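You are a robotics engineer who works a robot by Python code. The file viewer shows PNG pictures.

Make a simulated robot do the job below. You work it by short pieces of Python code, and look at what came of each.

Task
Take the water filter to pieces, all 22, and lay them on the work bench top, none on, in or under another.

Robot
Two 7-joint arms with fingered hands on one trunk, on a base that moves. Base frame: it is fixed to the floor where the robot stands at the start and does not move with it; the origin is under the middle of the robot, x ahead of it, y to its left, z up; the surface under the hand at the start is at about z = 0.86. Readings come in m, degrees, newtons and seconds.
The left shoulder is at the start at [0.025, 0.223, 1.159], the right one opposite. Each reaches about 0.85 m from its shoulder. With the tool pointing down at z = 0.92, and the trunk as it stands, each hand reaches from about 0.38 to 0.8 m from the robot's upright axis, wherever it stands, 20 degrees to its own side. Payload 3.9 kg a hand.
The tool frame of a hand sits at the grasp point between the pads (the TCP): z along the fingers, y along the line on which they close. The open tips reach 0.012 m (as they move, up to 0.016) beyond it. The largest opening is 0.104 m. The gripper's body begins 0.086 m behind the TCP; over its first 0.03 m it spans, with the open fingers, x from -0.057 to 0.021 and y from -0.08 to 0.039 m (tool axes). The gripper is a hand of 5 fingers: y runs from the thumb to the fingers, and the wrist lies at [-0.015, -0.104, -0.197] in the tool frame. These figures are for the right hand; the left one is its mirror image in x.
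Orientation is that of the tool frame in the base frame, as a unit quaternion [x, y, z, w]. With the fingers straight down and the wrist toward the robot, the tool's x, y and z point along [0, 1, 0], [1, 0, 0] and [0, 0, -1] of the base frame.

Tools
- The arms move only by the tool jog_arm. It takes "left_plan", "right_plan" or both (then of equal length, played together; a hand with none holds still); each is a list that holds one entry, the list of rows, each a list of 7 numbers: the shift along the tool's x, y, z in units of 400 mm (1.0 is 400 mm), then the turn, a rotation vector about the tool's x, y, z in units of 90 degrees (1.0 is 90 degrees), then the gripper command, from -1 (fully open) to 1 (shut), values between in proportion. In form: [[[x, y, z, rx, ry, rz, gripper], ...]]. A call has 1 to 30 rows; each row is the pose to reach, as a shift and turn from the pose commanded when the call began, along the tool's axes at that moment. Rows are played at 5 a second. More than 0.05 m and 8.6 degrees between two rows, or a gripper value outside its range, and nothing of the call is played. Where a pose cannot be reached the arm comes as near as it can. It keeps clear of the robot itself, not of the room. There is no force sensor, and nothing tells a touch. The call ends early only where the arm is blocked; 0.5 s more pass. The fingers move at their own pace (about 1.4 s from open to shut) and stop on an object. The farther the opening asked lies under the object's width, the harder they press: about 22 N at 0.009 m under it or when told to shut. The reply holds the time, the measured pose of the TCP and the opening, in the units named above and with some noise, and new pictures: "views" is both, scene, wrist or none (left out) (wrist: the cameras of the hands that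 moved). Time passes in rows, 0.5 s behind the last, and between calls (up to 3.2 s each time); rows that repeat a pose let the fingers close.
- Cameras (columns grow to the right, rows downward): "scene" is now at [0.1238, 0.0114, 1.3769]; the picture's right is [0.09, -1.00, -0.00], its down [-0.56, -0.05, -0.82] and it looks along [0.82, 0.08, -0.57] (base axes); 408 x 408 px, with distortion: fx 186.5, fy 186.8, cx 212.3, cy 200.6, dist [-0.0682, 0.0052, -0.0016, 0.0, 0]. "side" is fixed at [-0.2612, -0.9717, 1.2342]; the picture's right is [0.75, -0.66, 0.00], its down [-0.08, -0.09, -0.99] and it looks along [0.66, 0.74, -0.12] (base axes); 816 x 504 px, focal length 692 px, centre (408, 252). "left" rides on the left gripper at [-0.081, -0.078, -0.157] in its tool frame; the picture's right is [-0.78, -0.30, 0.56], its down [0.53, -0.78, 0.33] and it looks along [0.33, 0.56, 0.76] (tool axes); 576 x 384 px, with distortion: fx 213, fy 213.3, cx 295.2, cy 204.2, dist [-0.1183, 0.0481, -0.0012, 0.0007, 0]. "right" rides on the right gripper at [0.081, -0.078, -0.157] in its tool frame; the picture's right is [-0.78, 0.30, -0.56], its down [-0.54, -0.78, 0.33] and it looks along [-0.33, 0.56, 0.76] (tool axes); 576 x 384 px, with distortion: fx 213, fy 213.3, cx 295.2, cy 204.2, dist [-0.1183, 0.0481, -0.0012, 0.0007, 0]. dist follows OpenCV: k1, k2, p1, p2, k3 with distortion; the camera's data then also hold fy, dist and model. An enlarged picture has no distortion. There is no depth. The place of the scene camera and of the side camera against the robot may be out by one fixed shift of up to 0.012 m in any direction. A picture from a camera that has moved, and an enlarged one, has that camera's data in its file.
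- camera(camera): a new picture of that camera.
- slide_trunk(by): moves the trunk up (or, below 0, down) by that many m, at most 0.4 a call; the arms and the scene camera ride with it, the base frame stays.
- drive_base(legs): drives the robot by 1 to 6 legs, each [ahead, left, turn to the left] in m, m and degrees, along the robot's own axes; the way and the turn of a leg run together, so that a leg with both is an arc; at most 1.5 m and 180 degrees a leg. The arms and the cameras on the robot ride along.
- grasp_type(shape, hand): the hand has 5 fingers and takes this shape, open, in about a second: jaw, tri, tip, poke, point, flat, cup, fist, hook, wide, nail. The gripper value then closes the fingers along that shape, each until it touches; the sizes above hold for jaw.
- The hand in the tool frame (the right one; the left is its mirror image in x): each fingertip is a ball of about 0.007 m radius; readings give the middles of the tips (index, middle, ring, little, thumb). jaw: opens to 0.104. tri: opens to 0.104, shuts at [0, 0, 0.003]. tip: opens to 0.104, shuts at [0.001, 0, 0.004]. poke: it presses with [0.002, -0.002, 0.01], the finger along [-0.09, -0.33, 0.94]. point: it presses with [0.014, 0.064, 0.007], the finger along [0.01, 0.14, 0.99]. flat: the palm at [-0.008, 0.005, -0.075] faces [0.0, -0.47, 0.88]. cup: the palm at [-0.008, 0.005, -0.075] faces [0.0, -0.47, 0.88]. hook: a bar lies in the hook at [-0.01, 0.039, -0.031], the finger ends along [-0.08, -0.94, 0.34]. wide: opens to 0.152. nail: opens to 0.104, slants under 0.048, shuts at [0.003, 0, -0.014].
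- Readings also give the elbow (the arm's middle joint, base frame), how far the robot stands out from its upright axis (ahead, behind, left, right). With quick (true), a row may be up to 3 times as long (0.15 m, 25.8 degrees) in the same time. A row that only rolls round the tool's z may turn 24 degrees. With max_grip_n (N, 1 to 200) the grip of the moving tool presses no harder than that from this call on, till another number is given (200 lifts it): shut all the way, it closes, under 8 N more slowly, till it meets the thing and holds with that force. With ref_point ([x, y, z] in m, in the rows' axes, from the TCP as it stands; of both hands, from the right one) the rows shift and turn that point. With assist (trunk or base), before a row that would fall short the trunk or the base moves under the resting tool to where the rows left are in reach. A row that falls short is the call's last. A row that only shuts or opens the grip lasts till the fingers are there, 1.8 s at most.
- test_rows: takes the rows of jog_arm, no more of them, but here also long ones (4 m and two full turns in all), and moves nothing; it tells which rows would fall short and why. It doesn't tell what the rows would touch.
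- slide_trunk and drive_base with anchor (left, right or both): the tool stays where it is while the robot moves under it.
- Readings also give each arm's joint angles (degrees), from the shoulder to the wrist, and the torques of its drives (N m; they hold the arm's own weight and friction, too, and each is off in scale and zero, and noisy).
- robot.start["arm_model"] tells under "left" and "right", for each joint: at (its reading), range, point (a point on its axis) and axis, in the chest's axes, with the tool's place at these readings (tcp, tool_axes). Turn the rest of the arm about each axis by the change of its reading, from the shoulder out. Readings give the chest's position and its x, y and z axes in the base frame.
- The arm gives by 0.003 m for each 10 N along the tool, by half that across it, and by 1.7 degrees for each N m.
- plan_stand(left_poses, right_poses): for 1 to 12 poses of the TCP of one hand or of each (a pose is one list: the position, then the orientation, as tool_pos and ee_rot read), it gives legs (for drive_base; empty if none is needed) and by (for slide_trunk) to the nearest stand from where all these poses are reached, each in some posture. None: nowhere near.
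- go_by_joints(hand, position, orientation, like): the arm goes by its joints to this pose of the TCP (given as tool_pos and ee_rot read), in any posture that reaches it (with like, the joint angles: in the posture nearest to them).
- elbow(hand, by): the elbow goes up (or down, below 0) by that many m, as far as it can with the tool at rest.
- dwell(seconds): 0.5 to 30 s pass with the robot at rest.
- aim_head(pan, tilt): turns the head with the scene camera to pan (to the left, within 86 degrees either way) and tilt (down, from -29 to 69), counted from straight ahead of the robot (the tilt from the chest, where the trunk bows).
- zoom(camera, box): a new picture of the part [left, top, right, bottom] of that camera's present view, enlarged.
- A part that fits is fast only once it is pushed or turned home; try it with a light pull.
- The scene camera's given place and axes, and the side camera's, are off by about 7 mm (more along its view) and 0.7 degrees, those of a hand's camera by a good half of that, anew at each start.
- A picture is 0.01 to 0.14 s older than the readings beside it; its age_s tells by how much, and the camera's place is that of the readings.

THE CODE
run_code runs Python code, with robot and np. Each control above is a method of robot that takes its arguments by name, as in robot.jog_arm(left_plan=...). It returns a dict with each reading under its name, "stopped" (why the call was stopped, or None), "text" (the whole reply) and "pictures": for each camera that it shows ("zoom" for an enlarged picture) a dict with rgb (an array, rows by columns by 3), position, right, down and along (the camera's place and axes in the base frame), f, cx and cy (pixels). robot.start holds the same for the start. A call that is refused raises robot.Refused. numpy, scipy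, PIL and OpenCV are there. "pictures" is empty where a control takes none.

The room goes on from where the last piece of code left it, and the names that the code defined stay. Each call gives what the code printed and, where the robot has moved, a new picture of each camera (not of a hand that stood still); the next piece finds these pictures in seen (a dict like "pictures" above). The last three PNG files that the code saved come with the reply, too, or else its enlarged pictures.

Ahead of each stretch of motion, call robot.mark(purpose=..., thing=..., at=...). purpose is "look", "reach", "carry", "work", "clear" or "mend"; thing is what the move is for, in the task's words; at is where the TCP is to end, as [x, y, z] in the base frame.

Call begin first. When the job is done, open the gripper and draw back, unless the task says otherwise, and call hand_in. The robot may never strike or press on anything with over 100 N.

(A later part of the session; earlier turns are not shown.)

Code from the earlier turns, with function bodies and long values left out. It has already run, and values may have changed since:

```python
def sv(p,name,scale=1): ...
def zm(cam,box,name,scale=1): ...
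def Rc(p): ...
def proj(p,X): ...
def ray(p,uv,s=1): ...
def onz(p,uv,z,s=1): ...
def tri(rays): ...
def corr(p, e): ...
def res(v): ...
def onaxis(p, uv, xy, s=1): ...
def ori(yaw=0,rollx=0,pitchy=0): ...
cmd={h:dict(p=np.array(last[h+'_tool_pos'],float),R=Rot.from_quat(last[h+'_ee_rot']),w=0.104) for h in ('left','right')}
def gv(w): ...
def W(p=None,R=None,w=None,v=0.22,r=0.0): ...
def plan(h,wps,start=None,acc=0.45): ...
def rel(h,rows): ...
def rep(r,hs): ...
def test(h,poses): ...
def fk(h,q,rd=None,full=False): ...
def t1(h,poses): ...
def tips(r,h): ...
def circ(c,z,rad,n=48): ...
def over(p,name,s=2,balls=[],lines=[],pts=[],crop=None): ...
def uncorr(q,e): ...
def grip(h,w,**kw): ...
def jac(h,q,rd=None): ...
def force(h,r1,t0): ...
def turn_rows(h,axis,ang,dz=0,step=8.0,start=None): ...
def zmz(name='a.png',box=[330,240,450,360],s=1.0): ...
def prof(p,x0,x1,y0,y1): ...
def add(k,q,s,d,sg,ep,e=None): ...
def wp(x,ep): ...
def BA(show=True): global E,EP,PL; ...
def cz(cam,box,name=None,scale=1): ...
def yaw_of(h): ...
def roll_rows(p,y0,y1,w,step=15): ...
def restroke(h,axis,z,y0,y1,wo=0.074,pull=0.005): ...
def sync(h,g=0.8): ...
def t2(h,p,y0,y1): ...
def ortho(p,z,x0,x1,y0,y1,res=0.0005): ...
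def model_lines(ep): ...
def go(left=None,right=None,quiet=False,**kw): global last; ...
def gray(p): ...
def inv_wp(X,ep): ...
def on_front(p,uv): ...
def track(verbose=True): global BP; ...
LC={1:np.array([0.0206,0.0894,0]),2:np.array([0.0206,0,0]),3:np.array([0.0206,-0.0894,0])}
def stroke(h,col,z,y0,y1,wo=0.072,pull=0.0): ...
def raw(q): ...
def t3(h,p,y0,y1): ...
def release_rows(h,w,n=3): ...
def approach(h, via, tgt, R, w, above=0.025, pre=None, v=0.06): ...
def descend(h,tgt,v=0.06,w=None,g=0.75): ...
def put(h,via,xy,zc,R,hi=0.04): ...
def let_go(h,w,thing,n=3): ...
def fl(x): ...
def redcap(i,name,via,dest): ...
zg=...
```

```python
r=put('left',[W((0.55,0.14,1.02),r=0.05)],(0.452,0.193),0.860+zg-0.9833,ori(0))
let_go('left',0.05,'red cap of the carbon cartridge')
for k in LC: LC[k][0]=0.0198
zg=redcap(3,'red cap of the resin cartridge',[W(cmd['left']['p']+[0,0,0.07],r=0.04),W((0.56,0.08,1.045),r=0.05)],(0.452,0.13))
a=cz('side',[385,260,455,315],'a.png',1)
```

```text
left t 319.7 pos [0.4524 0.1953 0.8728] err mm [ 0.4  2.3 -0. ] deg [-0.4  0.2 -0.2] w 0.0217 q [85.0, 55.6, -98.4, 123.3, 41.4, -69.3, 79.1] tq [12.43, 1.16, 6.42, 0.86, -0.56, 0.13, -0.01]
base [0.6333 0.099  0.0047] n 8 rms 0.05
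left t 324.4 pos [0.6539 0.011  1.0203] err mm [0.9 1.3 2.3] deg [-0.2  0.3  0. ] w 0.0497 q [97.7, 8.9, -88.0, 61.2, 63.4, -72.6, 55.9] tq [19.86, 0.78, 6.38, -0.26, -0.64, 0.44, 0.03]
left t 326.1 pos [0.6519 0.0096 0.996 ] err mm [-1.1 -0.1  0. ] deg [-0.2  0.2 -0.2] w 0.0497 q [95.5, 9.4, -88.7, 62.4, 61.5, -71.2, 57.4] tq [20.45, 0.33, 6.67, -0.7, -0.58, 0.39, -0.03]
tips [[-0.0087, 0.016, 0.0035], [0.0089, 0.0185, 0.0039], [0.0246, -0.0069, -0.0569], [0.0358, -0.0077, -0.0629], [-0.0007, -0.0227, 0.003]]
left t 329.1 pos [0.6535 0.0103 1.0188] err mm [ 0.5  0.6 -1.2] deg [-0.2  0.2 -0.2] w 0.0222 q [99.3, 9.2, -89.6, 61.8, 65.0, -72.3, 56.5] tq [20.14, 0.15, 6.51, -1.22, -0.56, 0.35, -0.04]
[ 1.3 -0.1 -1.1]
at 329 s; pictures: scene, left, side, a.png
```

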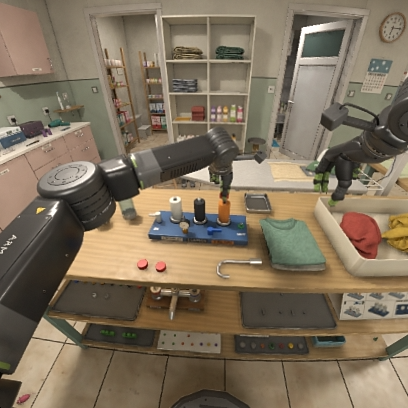

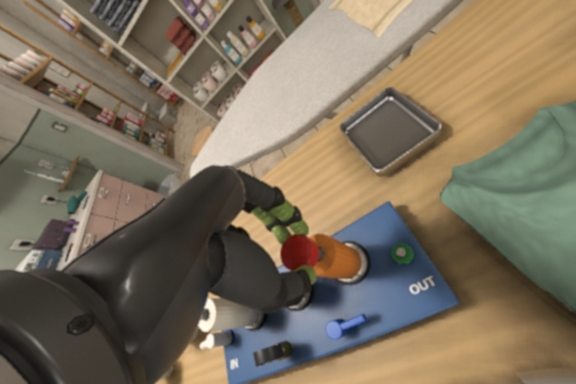

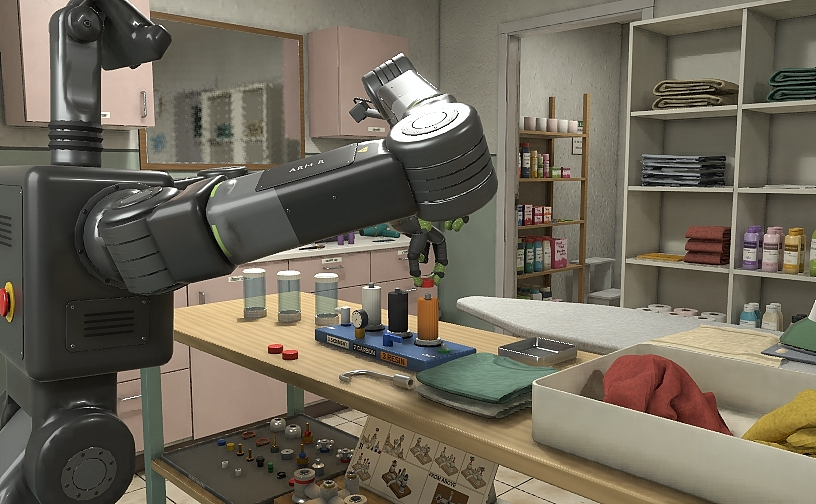

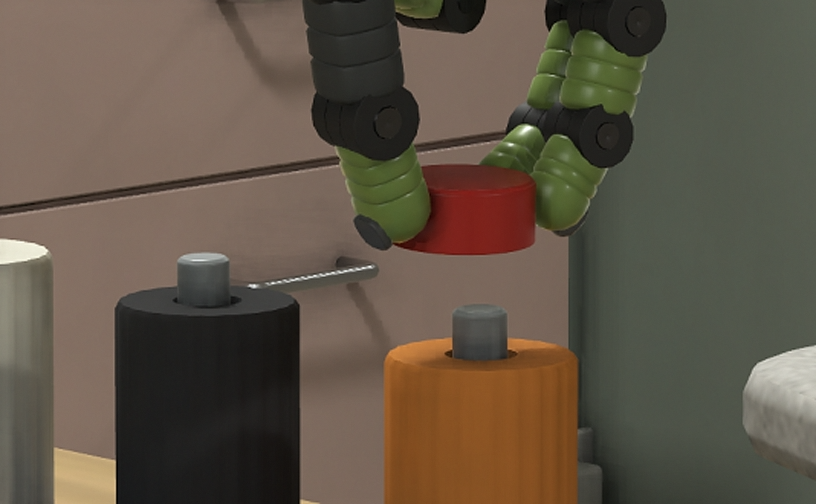

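```python
r=put('left',[W((0.55,0.07,1.02),r=0.05)],(0.452,0.131),0.860+zg-0.9833,ori(0))
let_go('left',0.05,'red cap of the resin cartridge')
for k in LC: LC[k][0]=0.0203
a1=wp(LC[1],track())[:2]
robot.mark(purpose='reach',thing='sediment cartridge',at=fl([*a1,0.975]))
approach('left',[W(cmd['left']['p']+[0,0,0.07],r=0.04),W((0.56,0.17,1.04),r=0.05)],(*a1,0.975),ori(0),0.062,above=0.035)
descend('left',(*a1,0.975))
r=grip('left',0.0,max_grip_n=12); zg=r['left_tool_pos'][2]; t0=r['left_joint torques']
robot.mark(purpose='carry',thing='sediment cartridge',at=[0.47,0.71,0.93])
r=go(left=plan('left',[W(cmd['left']['p']+[0,0,0.009],v=0.02)])); print(force('left',r,t0),r['left_fingertips'])
a=cz('side',[335,265,415,345],'a.png',1.3)
```

```text
left t 332.0 pos [0.4509 0.1311 0.8729] err mm [-1.1  0.1  1. ] deg [-0.3  0.3 -0.2] w 0.021 q [85.0, 44.0, -99.4, 121.2, 40.2, -75.3, 86.9] tq [12.84, 1.23, 6.27, 0.46, -0.54, -0.01, -0.06]
base [0.6333 0.099  0.005 ] n 6 rms 0.01
left t 337.3 pos [0.6533 0.1904 1.0076] err mm [ 0.2  1.9 -2.4] deg [-0.2  0.4 -0.2] w 0.0603 q [96.9, 33.6, -88.5, 74.3, 67.4, -67.0, 44.9] tq [18.84, -0.93, 7.22, -0.81, -0.57, 0.51, 0.08]
left t 338.6 pos [0.6546 0.1869 0.9749] err mm [ 1.5 -1.6 -0.1] deg [-0.2  0.4 -0.2] w 0.0603 q [94.8, 33.5, -90.9, 74.7, 65.7, -63.7, 47.1] tq [18.88, 0.25, 7.44, -0.27, -0.53, 0.47, 0.08]
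left t 340.1 pos [0.6545 0.1871 0.9749] err mm [ 1.4 -1.4 -0.1] deg [-0.2  0.4 -0.2] w 0.036 q [94.8, 33.6, -90.8, 74.7, 65.7, -63.7, 47.1] tq [19.34, -0.17, 7.3, -0.42, -0.46, 0.4, -0.03]
tips [[-0.0098, 0.0238, 0.0032], [0.0085, 0.0238, 0.0035], [0.0248, -0.008, -0.0582], [0.0366, -0.0082, -0.0633], [-0.0005, -0.0277, 0.0031]]
left t 341.2 pos [0.6537 0.1884 0.9848] err mm [ 0.6 -0.1  0.8] deg [-0.2  0.4 -0.2] w 0.035 q [95.6, 33.7, -90.3, 74.9, 66.3, -64.7, 46.7] tq [19.92, -0.5, 7.7, -0.91, -0.44, 0.44, -0.02]
[-0.2 -0.   0.9] [[-0.0088, 0.0229, 0.0036], [0.0085, 0.0238, 0.0035], [0.0245, -0.0059, -0.0643], [0.0371, -0.0061, -0.0697], [-0.0005, -0.0277, 0.0031]]
at 341 s; pictures: scene, left, side, a.png
```

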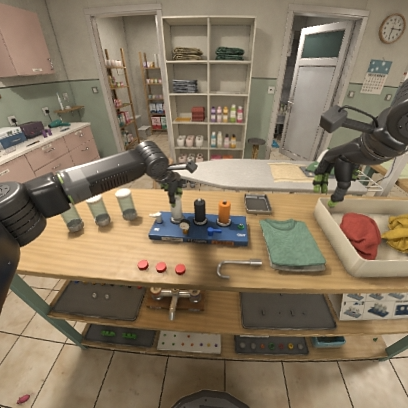

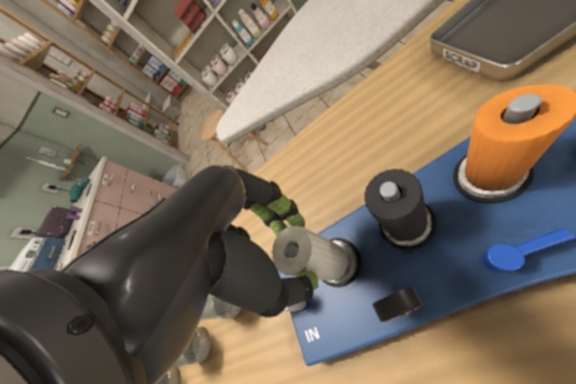

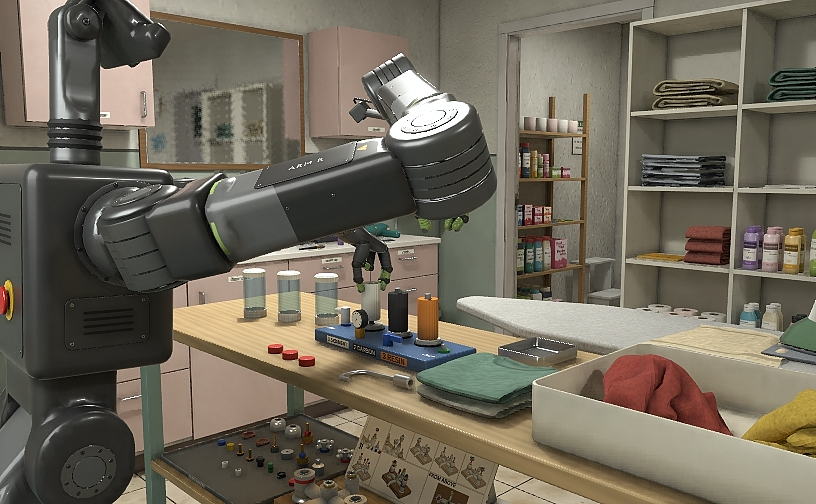

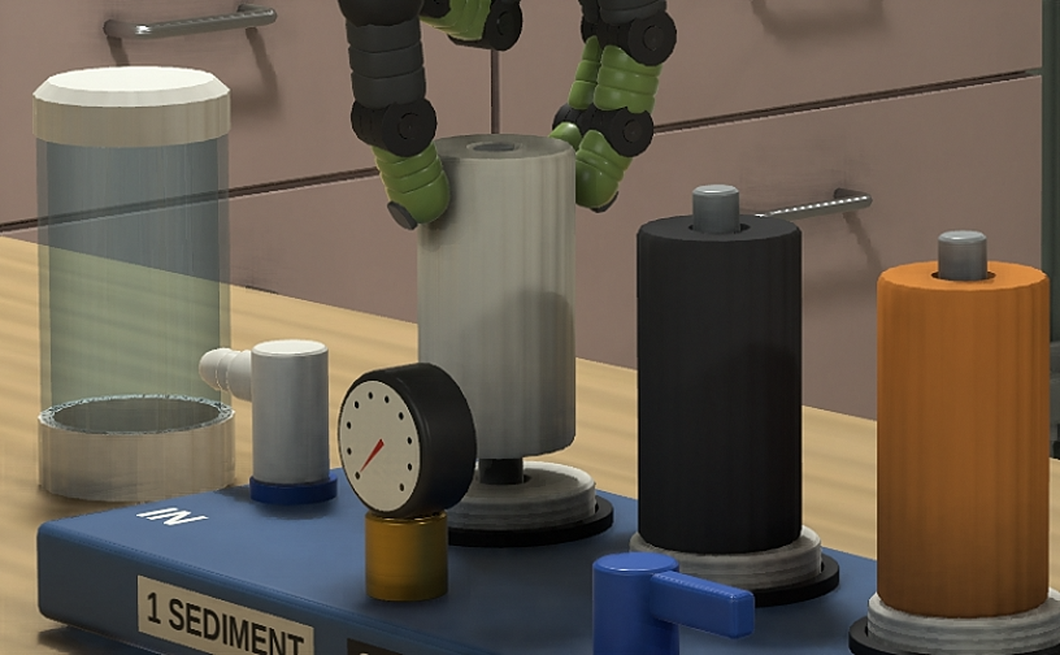

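```python
print(onaxis(a,(575,440),a1,1.3),onaxis(a,(575,147),a1,1.3))
r=go(left=plan('left',[W(cmd['left']['p']+[0.0008,-0.0008,0.006],v=0.03),W(cmd['left']['p']+[0.0008,-0.0008,0.05],v=0.06)])); print(force('left',r,t0))
a=cz('side',[335,245,415,345],'a.png',1)
b=cz('scene',[158,180,203,230],'b.png',1.5)
```

```text
(0.0196, 0.9149) (0.0198, 0.9934)
left t 342.5 pos [0.6539 0.186  1.0364] err mm [-0.  -1.7  2.4] deg [-0.2  0.4 -0.2] w 0.035 q [99.4, 32.9, -87.6, 73.2, 69.2, -69.5, 43.6] tq [20.12, -1.08, 7.45, -1.04, -0.4, 0.4, -0.06]
[-0.4 -0.   0.7]
at 343 s; pictures: scene, left, side, a.png, b.png
```

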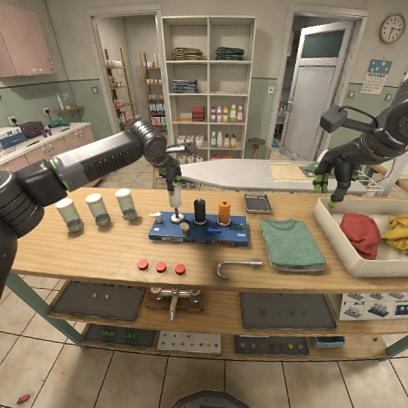

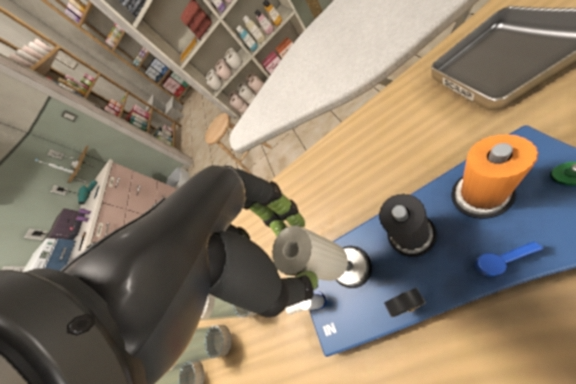

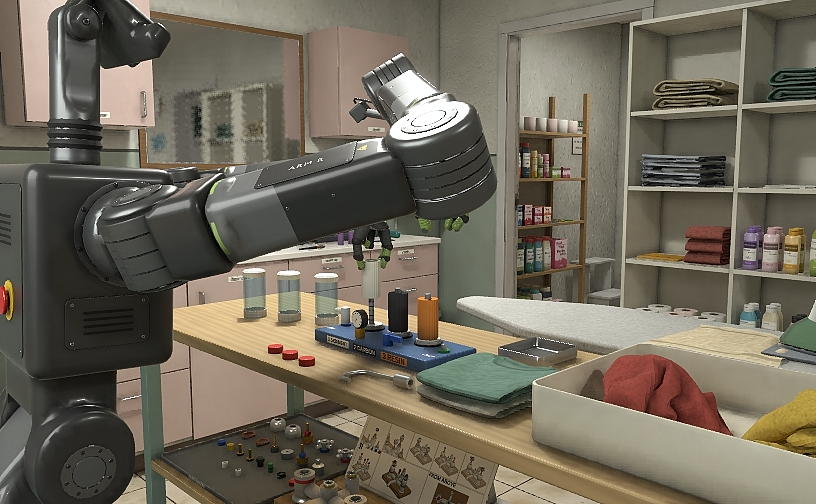

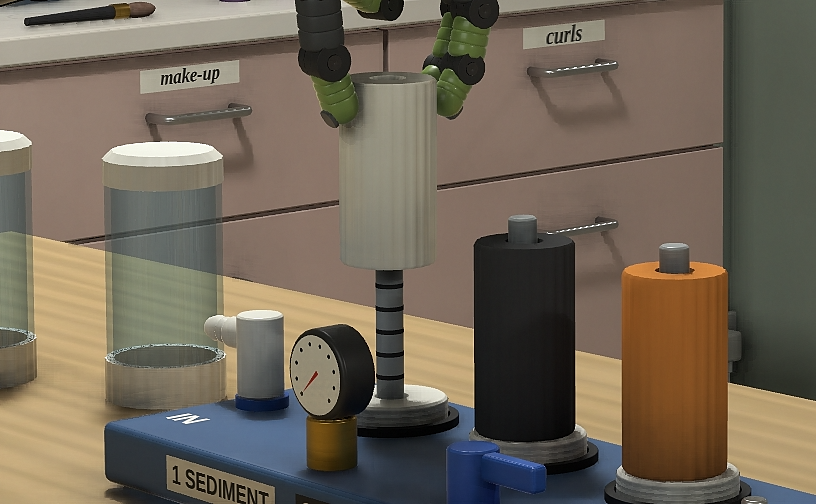

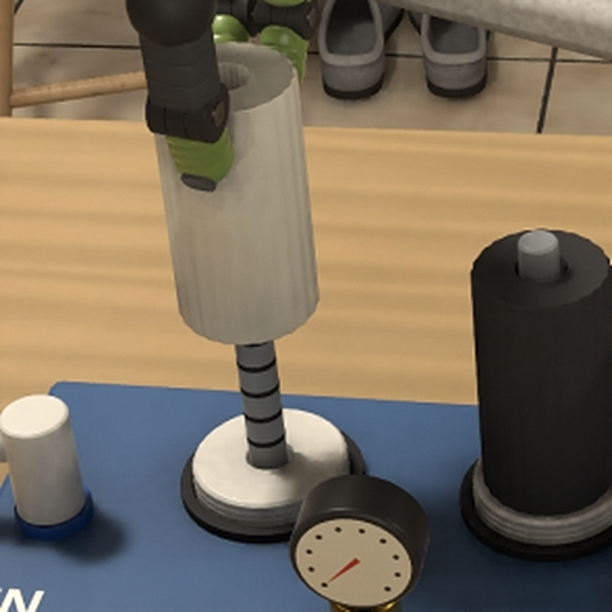

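```python
p=cmd['left']['p']
r=put('left',[W((p[0],p[1],1.078),v=0.07),W((p[0]-0.003,p[1]+0.003,1.088),v=0.1,r=0.004),W((0.51,0.38,1.07),ori(15),r=0.08)],(0.47,0.70),0.931,ori(35),hi=0.05)
a=cz('side',[165,270,235,335],'a.png',1)
```

```text
left t 347.4 pos [0.4707 0.6993 0.9329] err mm [ 0.7 -0.7  2.4] deg [-0.1 -0.2 -0.3] w 0.0339 q [83.3, 80.9, -85.5, 63.5, 77.4, -50.1, 22.7] tq [7.85, 3.05, 5.42, -1.18, -0.25, 0.12, -0.1]
at 347 s; pictures: scene, left, side, a.png
```

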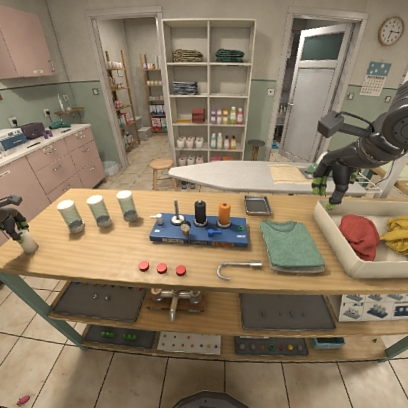

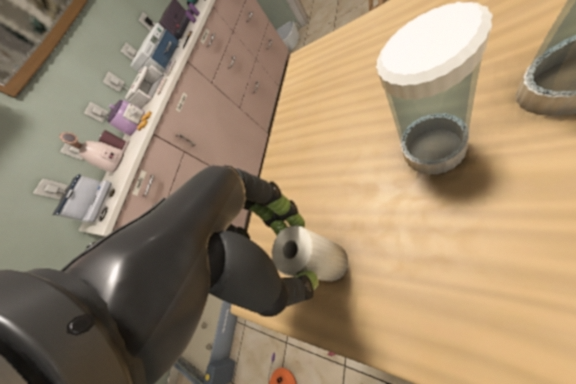

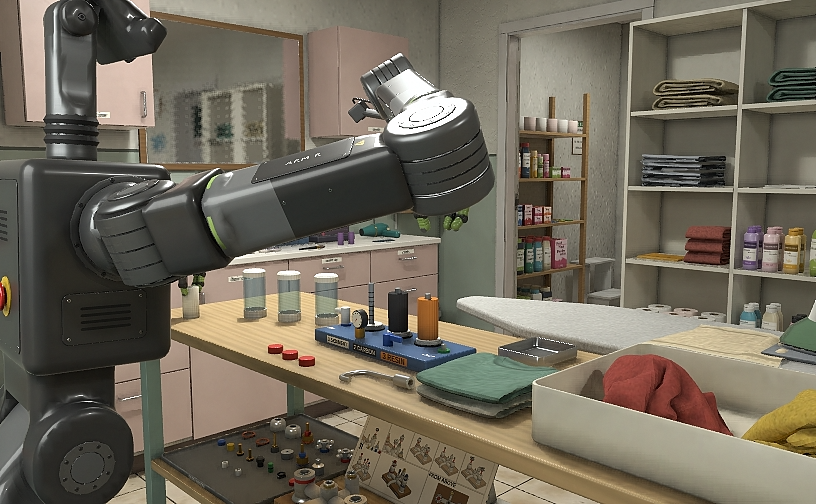

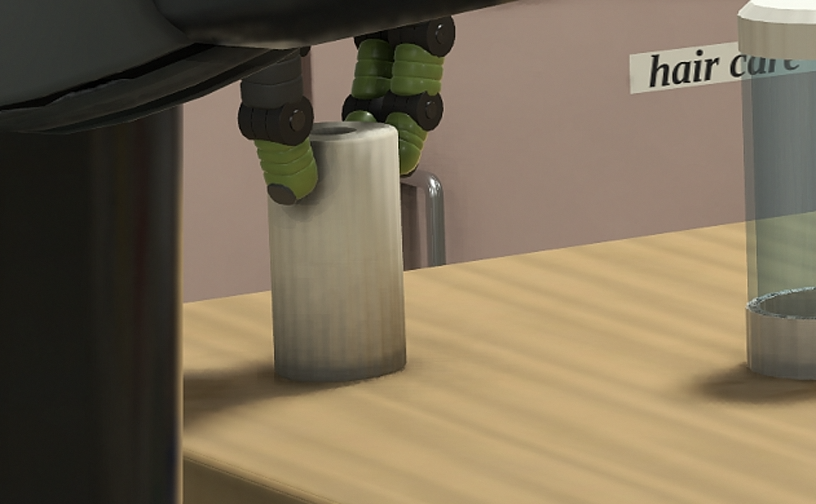

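```python
def cartridge(i,name,dest):
    a=wp(LC[i],track())[:2]
    robot.mark(purpose='reach',thing=name,at=fl([*a,0.975]))
    p=cmd['left']['p']
    approach('left',[W(p+[0,0,0.085],r=0.04),W((0.53,0.33,1.045),ori(10),r=0.1)],(*a,0.975),ori(0),0.062,above=0.035)
    descend('left',(*a,0.975))
    r=grip('left',0.0,max_grip_n=12); zg=r['left_tool_pos'][2]; t0=r['left_joint torques']
    robot.mark(purpose='carry',thing=name,at=fl([*dest,0.931]))
    p=cmd['left']['p']+np.r_[0.5*(a+[0.0012,0]-r['left_tool_pos'][:2]),0]
    r=go(left=plan('left',[W(p+[0,0,0.010],v=0.025),W((p[0],p[1],1.08),v=0.06)])); print(force('left',r,t0))
    return zg
let_go('left',0.064,'sediment cartridge')
zg=cartridge(2,'carbon cartridge',(0.47,0.62))
a=cz('side',[345,235,445,345],'a.png',1)
```

```text
base [0.6333 0.099  0.0047] n 8 rms 0.05
left t 355.0 pos [0.6546 0.0995 1.0105] err mm [1.  0.4 0.5] deg [-0.1  0.2 -0.1] w 0.0625 q [94.0, 21.9, -83.7, 70.3, 61.0, -72.4, 51.1] tq [19.88, 0.5, 7.17, 0.43, -0.54, 0.52, 0.0]
left t 356.3 pos [0.6521 0.0977 0.9749] err mm [-1.5 -1.4 -0.1] deg [-0.1  0.2 -0.2] w 0.0625 q [90.6, 22.4, -84.5, 71.7, 58.0, -70.1, 53.2] tq [19.87, 1.04, 7.33, 0.02, -0.58, 0.46, 0.01]
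left t 358.3 pos [0.6522 0.0978 0.9747] err mm [-1.4 -1.3 -0.3] deg [-0.1  0.2 -0.1] w 0.034 q [90.5, 22.4, -84.5, 71.7, 58.0, -70.1, 53.3] tq [20.32, 0.54, 7.03, -0.19, -0.51, 0.36, 0.0]
tips [[-0.0092, 0.0229, 0.0039], [0.0092, 0.0236, 0.004], [0.0249, -0.0066, -0.0612], [0.0363, -0.0083, -0.0664], [-0.0003, -0.0267, 0.0033]]
left t 361.1 pos [0.6544 0.0984 1.0787] err mm [-0.5 -1.3 -1.3] deg [-0.1  0.2 -0.2] w 0.0339 q [99.8, 20.1, -80.3, 66.6, 64.8, -78.1, 46.7] tq [21.19, 0.26, 6.85, -0.53, -0.48, 0.4, -0.03]
[-0.1 -0.   0.4]
at 361 s; pictures: scene, left, side, a.png
```

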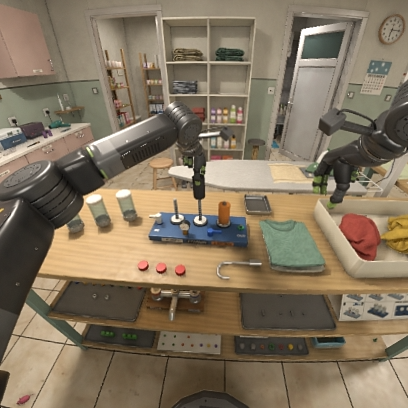

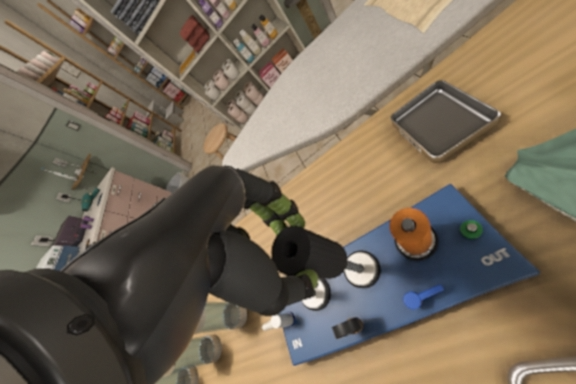

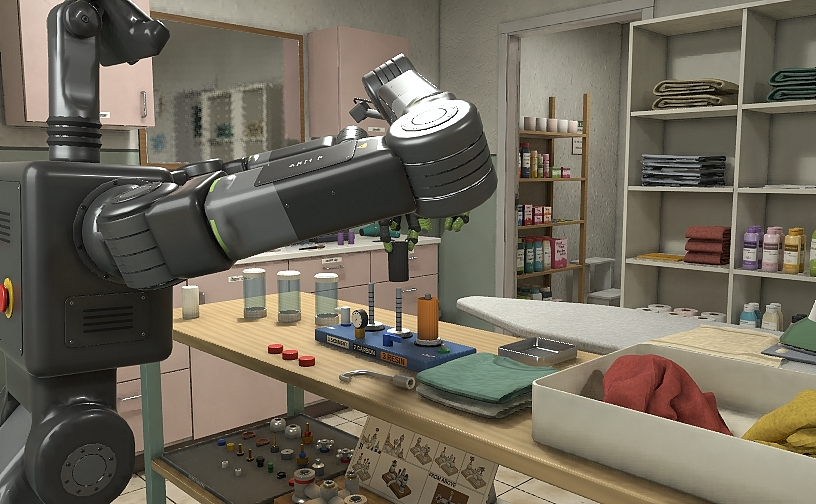

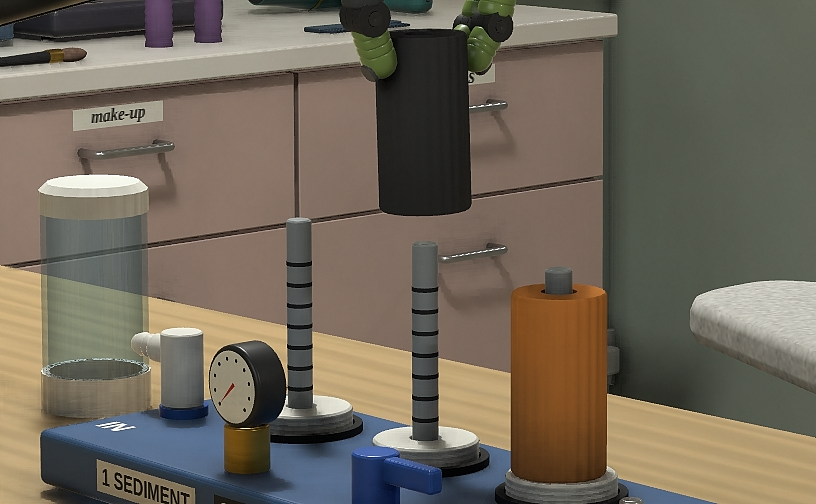

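```python
r=put('left',[W((0.56,0.20,1.088),ori(5),r=0.05),W((0.50,0.40,1.06),ori(18),r=0.08)],(0.47,0.62),0.860+zg-0.9035,ori(28),hi=0.05)
b=cz('side',[165,270,245,340],'b.png',1)
let_go('left',0.064,'carbon cartridge')
zg=cartridge(3,'resin cartridge',(0.47,0.54))
a=cz('side',[360,235,470,355],'a.png',1)
```

```text
left t 365.4 pos [0.4689 0.6197 0.931 ] err mm [-1.1 -0.3  0.3] deg [-0.2 -0.3 -0. ] w 0.0346 q [76.5, 85.1, -79.1, 82.0, 70.8, -51.7, 32.1] tq [7.59, 3.64, 6.31, -0.59, -0.05, 0.09, -0.11]
base [0.6333 0.099  0.0047] n 8 rms 0.05
left t 373.0 pos [0.6548 0.0087 1.0093] err mm [ 0.8 -1.  -0.7] deg [0.  0.2 0. ] w 0.0625 q [91.2, 8.1, -78.9, 61.0, 54.1, -76.1, 53.8] tq [20.37, 0.26, 6.33, 0.54, -0.54, 0.33, -0.04]
left t 374.2 pos [0.6524 0.0095 0.9754] err mm [-1.6 -0.2  0.4] deg [0.  0.2 0. ] w 0.0625 q [87.9, 8.8, -79.9, 62.7, 51.6, -74.2, 55.8] tq [20.76, 0.4, 6.49, 0.89, -0.62, 0.36, 0.05]
left t 375.7 pos [0.6525 0.0092 0.9758] err mm [-1.5 -0.5  0.8] deg [0.  0.2 0. ] w 0.035 q [87.9, 8.8, -79.9, 62.7, 51.5, -74.2, 55.8] tq [19.92, -0.35, 6.18, 0.81, -0.53, 0.29, 0.03]
tips [[-0.0085, 0.0241, 0.0043], [0.0092, 0.0238, 0.0042], [0.0246, -0.0073, -0.0577], [0.0358, -0.0078, -0.0642], [-0.0006, -0.0267, 0.0032]]
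left t 378.4 pos [0.6537 0.0093 1.0828] err mm [-1.7 -0.6  2.8] deg [0.  0.2 0. ] w 0.0345 q [97.9, 6.5, -75.5, 57.5, 58.0, -81.4, 49.5] tq [20.76, 0.06, 6.16, 0.23, -0.61, 0.46, 0.05]
[ 0.8 -0.1  0.4]
at 378 s; pictures: scene, left, side, b.png, a.png
```

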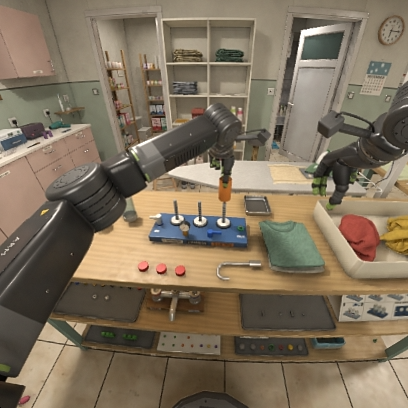

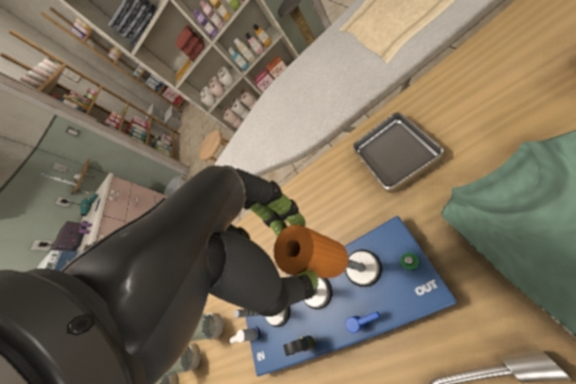

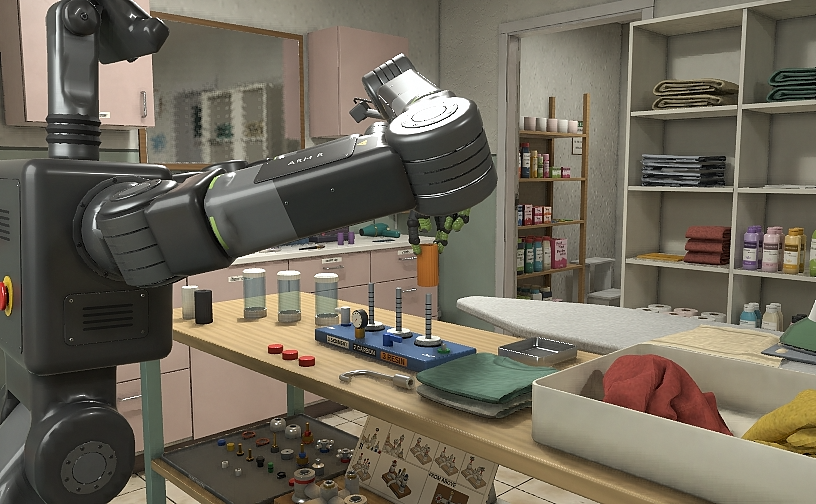

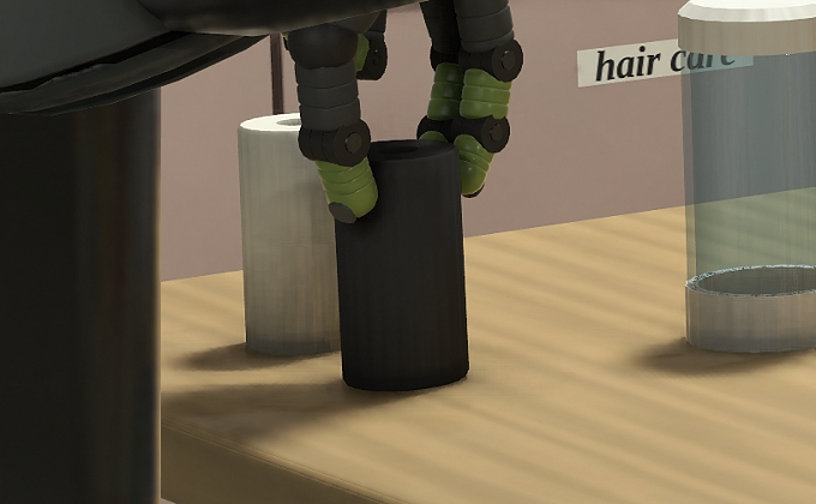

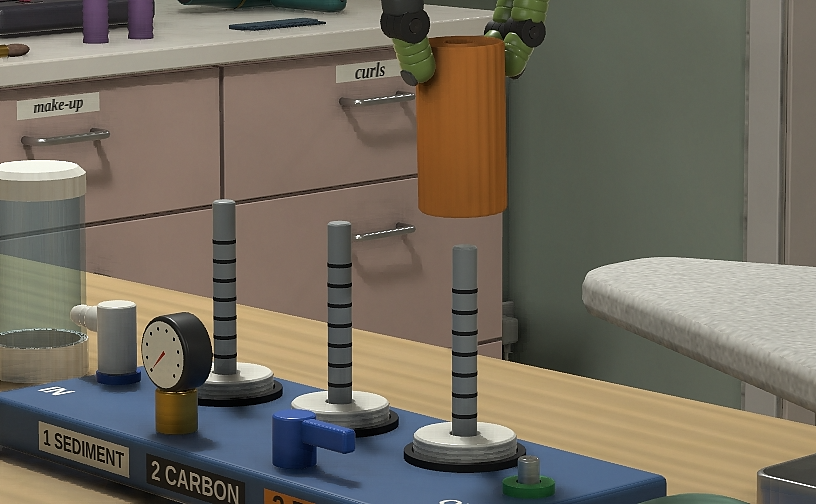

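```python
r=put('left',[W((0.56,0.13,1.088),ori(5),r=0.05),W((0.50,0.36,1.05),ori(16),r=0.08)],(0.47,0.54),0.860+zg-0.9035,ori(24),hi=0.05)
a=cz('side',[385,315,455,365],'a.png',1.5)
b=cz('scene',[185,200,255,250],'b.png',2.5)
c_=cz('right',[80,60,220,190],'c.png',2)
```

```text
left t 382.4 pos [0.4691 0.5416 0.933 ] err mm [-0.9  1.6  1.2] deg [-0.4  0.2 -0.1] w 0.0334 q [71.6, 85.4, -73.7, 96.1, 64.0, -56.4, 42.6] tq [7.74, 4.61, 6.94, -0.33, -0.22, 0.18, -0.03]
at 382 s; pictures: scene, left, side, a.png, b.png, c.png
```

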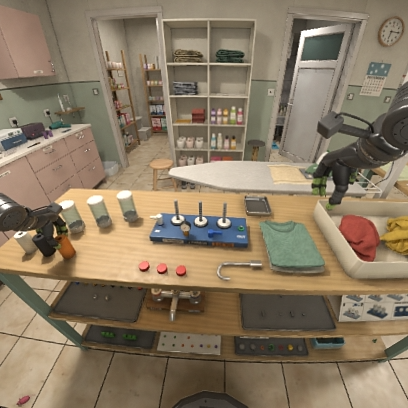

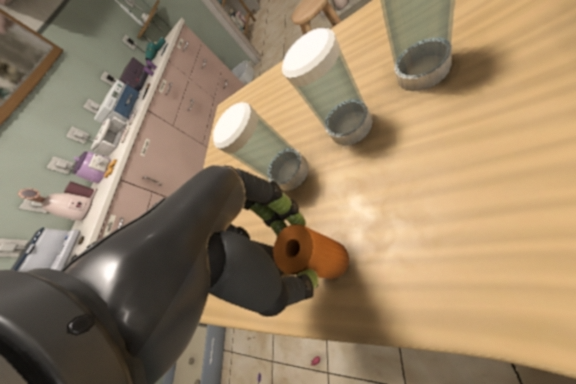

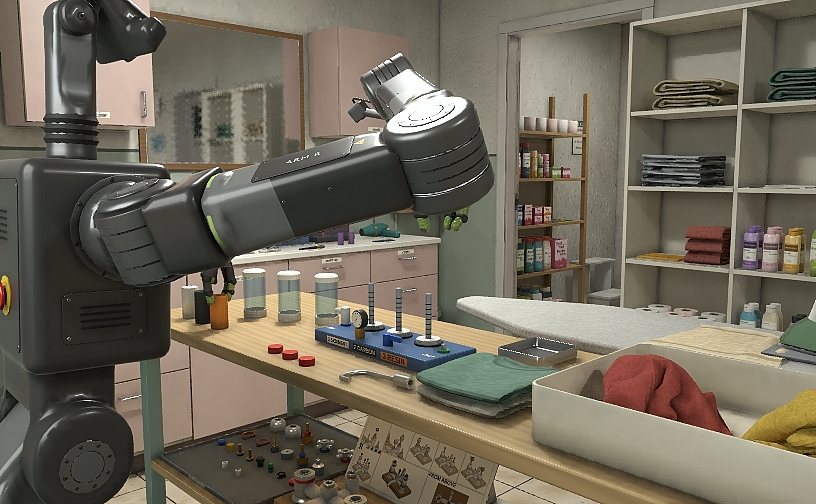

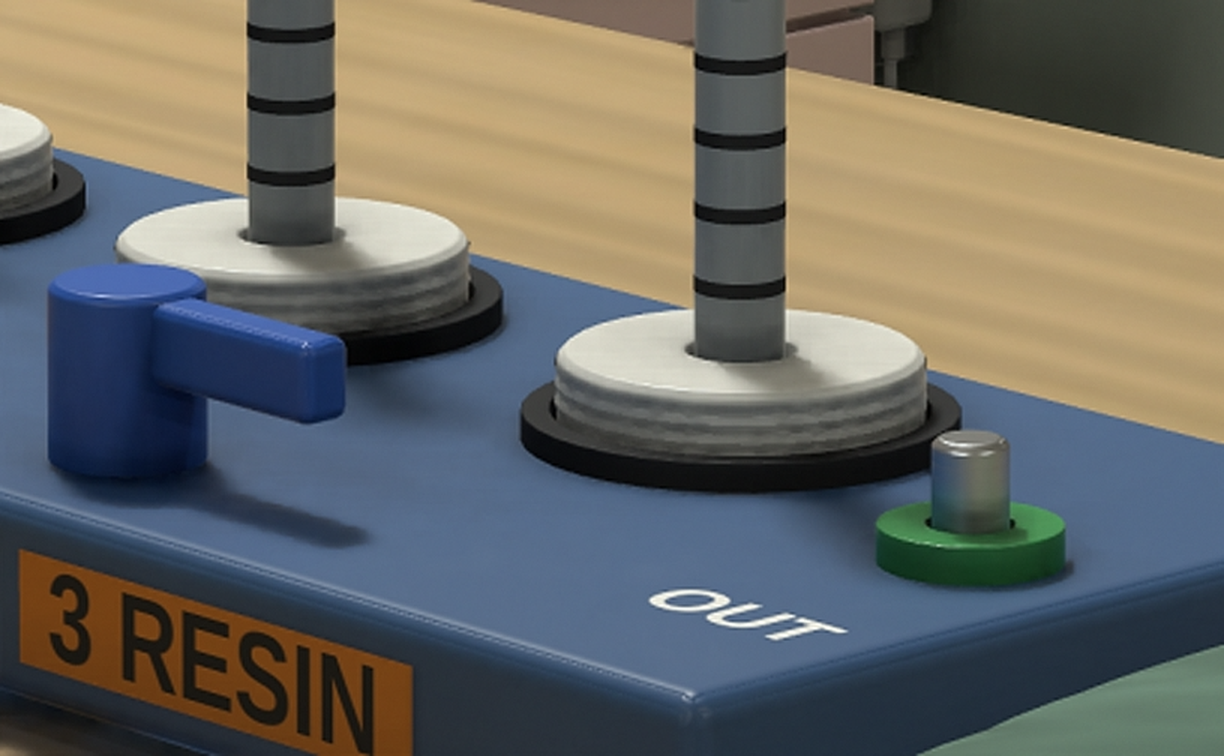

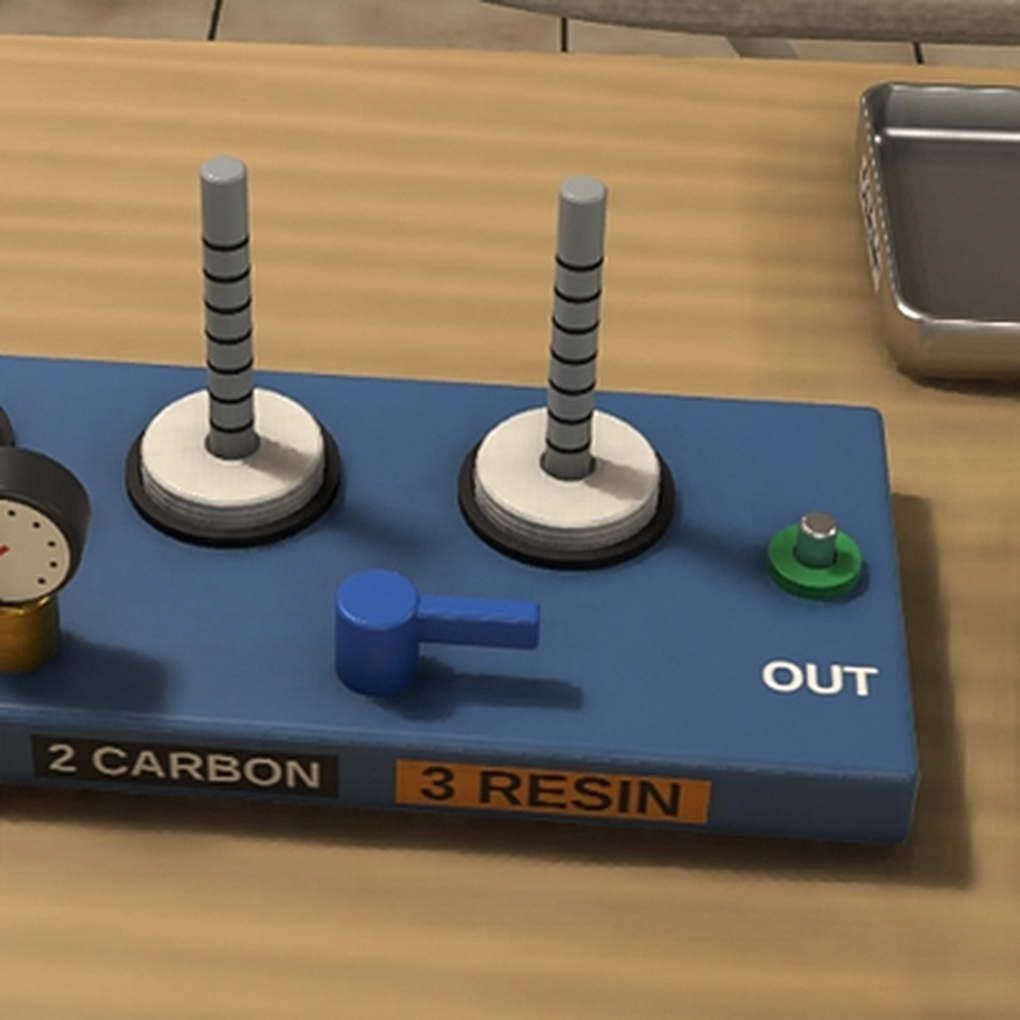

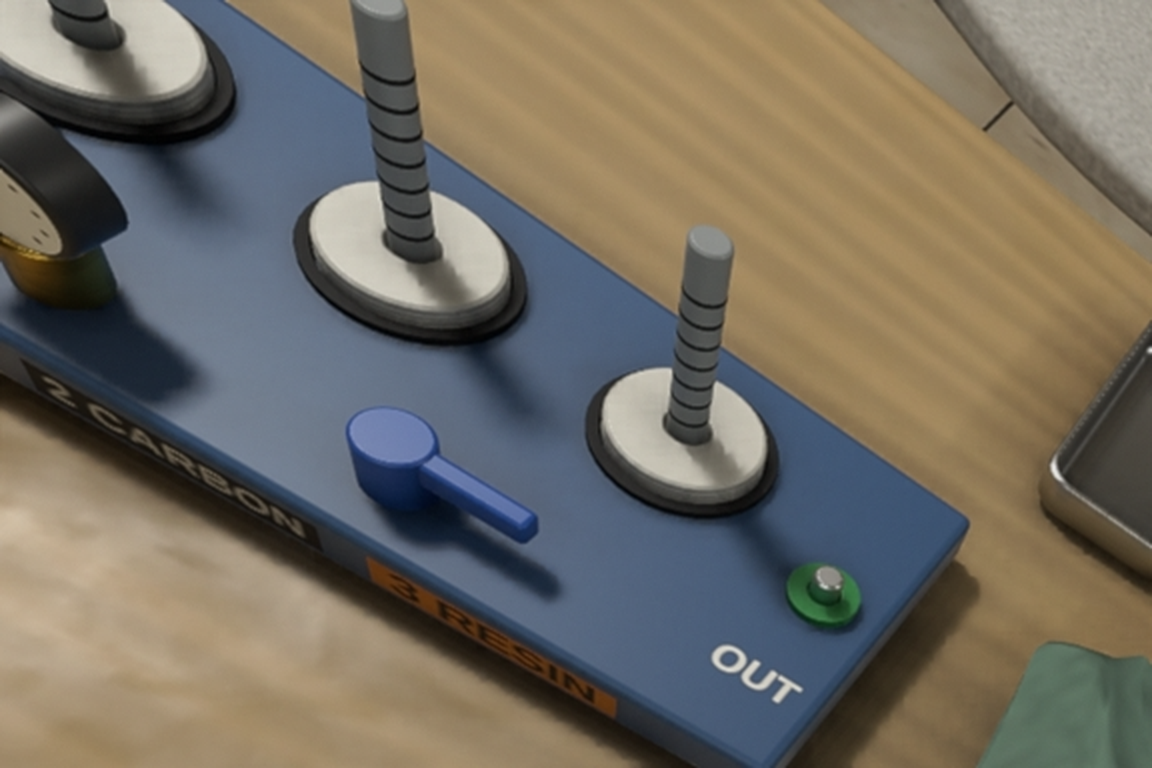

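```python
let_go('left',0.064,'resin cartridge')
def tube_pick(i,name,via):
    a=wp(LC[i],track())[:2]+[0.0008,0]
    robot.mark(purpose='reach',thing=name,at=fl([*a,0.984]))
    approach('left',via,(*a,0.984),ori(0),0.036,above=0.032)
    descend('left',(*a,0.984))
    r=grip('left',0.0,max_grip_n=16); zg=r['left_tool_pos'][2]; t0=r['left_joint torques']
    robot.mark(purpose='work',thing=name,at=fl([*a,0.993]))
    r=go(left=plan('left',[W(cmd['left']['p']+[0,0,0.009],v=0.02)])); print(force('left',r,t0),r['left_fingertips'])
    return zg,t0
p=cmd['left']['p']
zg,t0=tube_pick(1,'centre tube 1',[W(p+[0,0,0.085],r=0.04),W((0.54,0.33,1.05),ori(10),r=0.1)])
a=cz('side',[335,260,415,345],'a.png',1.3)
```

```text
base [0.6333 0.099  0.0047] n 8 rms 0.05
left t 389.0 pos [0.6527 0.1896 1.0183] err mm [-1.3  1.1  2.3] deg [-0.3  0.   0. ] w 0.0357 q [89.6, 32.6, -75.4, 74.3, 60.0, -73.3, 41.9] tq [19.0, 0.49, 7.45, 0.58, -0.42, 0.51, 0.03]
left t 390.1 pos [0.6541 0.1876 0.9827] err mm [ 0.1 -0.9 -1.3] deg [-0.3  0.2  0. ] w 0.0357 q [86.1, 32.8, -76.0, 74.8, 57.5, -70.5, 43.3] tq [19.23, 1.02, 7.04, 0.8, -0.53, 0.56, 0.05]
left t 392.3 pos [0.6542 0.1872 0.9832] err mm [ 0.2 -1.3 -0.8] deg [-0.3  0.   0. ] w 0.0043 q [86.1, 32.7, -76.0, 74.8, 57.5, -70.5, 43.4] tq [19.53, 0.62, 7.03, 0.98, -0.41, 0.49, -0.01]
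tips [[-0.0088, 0.0009, 0.0022], [0.0103, 0.0109, 0.0029], [0.0254, -0.0075, -0.0613], [0.0362, -0.0075, -0.0671], [-0.0007, -0.0082, 0.0021]]
left t 393.4 pos [0.6538 0.1868 0.9913] err mm [-0.2 -1.7 -1.7] deg [-0.3  0.   0. ] w 0.0044 q [86.9, 32.6, -75.6, 74.6, 58.0, -71.3, 42.9] tq [19.22, 0.8, 7.19, 0.54, -0.4, 0.49, 0.0]
[ 0.2  0.1 -0.3] [[-0.0088, 0.0009, 0.0022], [0.0103, 0.0109, 0.0029], [0.025, -0.0037, -0.0658], [0.0369, -0.0056, -0.0707], [-0.0007, -0.0082, 0.0021]]
at 393 s; pictures: scene, left, side, a.png
```

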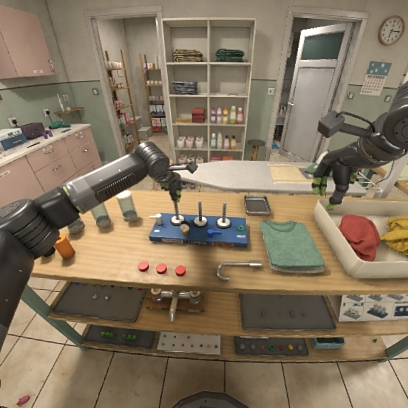

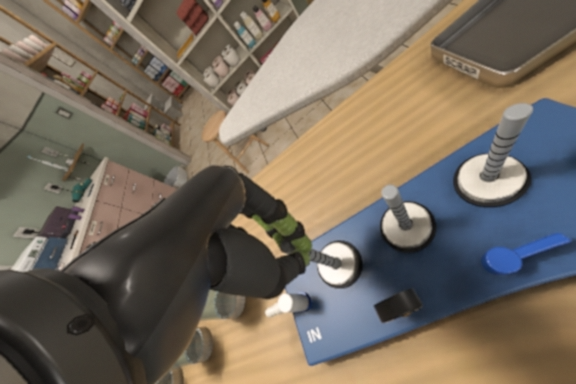

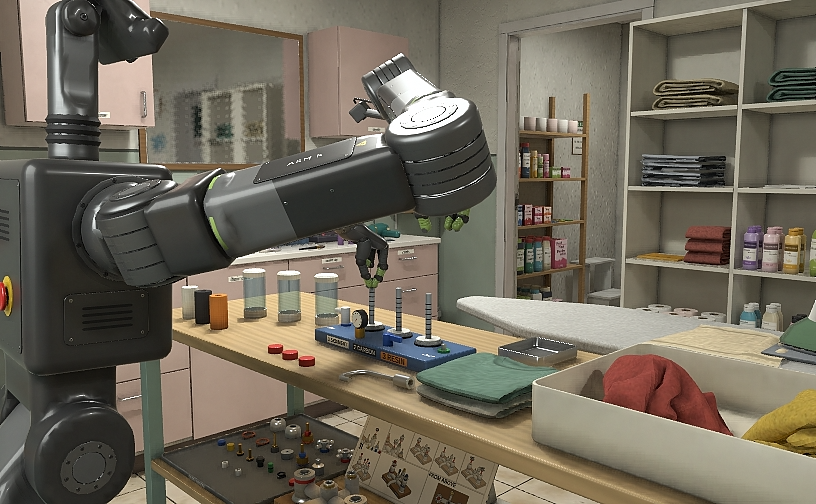

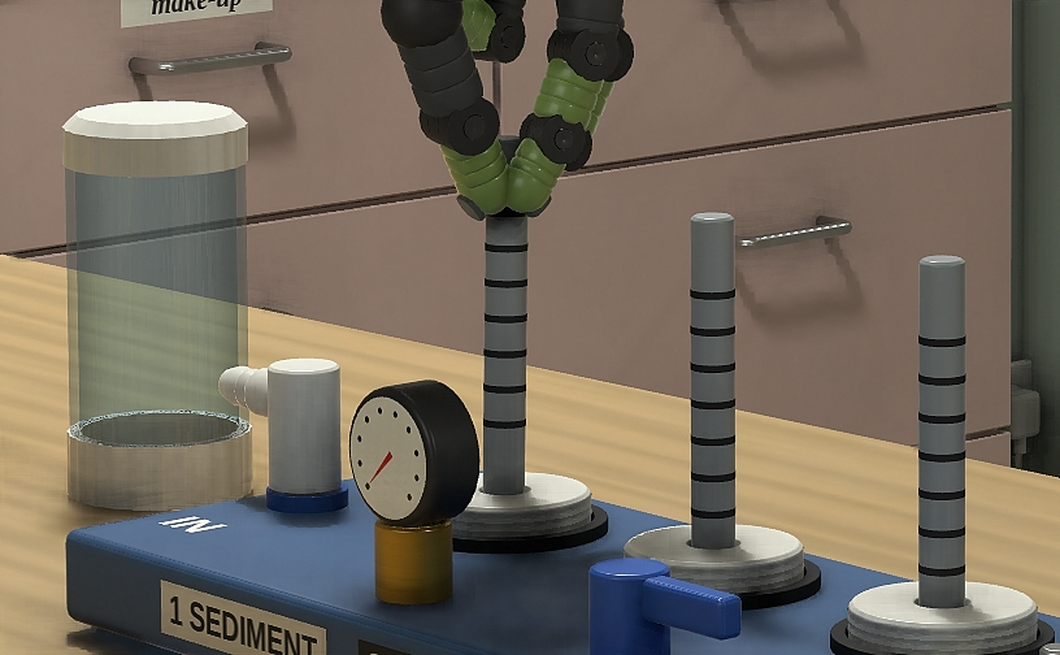

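```python
robot.mark(purpose='carry',thing='centre tube 1',at=[0.55,0.69,0.953])
r=go(left=plan('left',[W(cmd['left']['p']+[0,0,0.022],v=0.05)])); print(r['left_fingertips'])
a=cz('side',[335,260,415,335],'a.png',1.5)
b=cz('scene',[157,182,197,228],'b.png',2)
c_=cz('left',[260,200,400,310],'c.png',1.5)
```

```text
left t 394.4 pos [0.653  0.186  1.0126] err mm [-1.  -2.5 -2.4] deg [-0.3  0.   0. ] w 0.0057 q [88.7, 32.4, -74.5, 74.4, 59.1, -73.6, 42.0] tq [20.01, -0.14, 7.38, 0.02, -0.4, 0.4, -0.07]
[[-0.0078, 0.0004, 0.0015], [0.0103, 0.0109, 0.0029], [0.025, -0.0037, -0.0658], [0.0369, -0.0056, -0.0707], [-0.0002, -0.0078, 0.0019]]
at 394 s; pictures: scene, left, side, a.png, b.png, c.png
```

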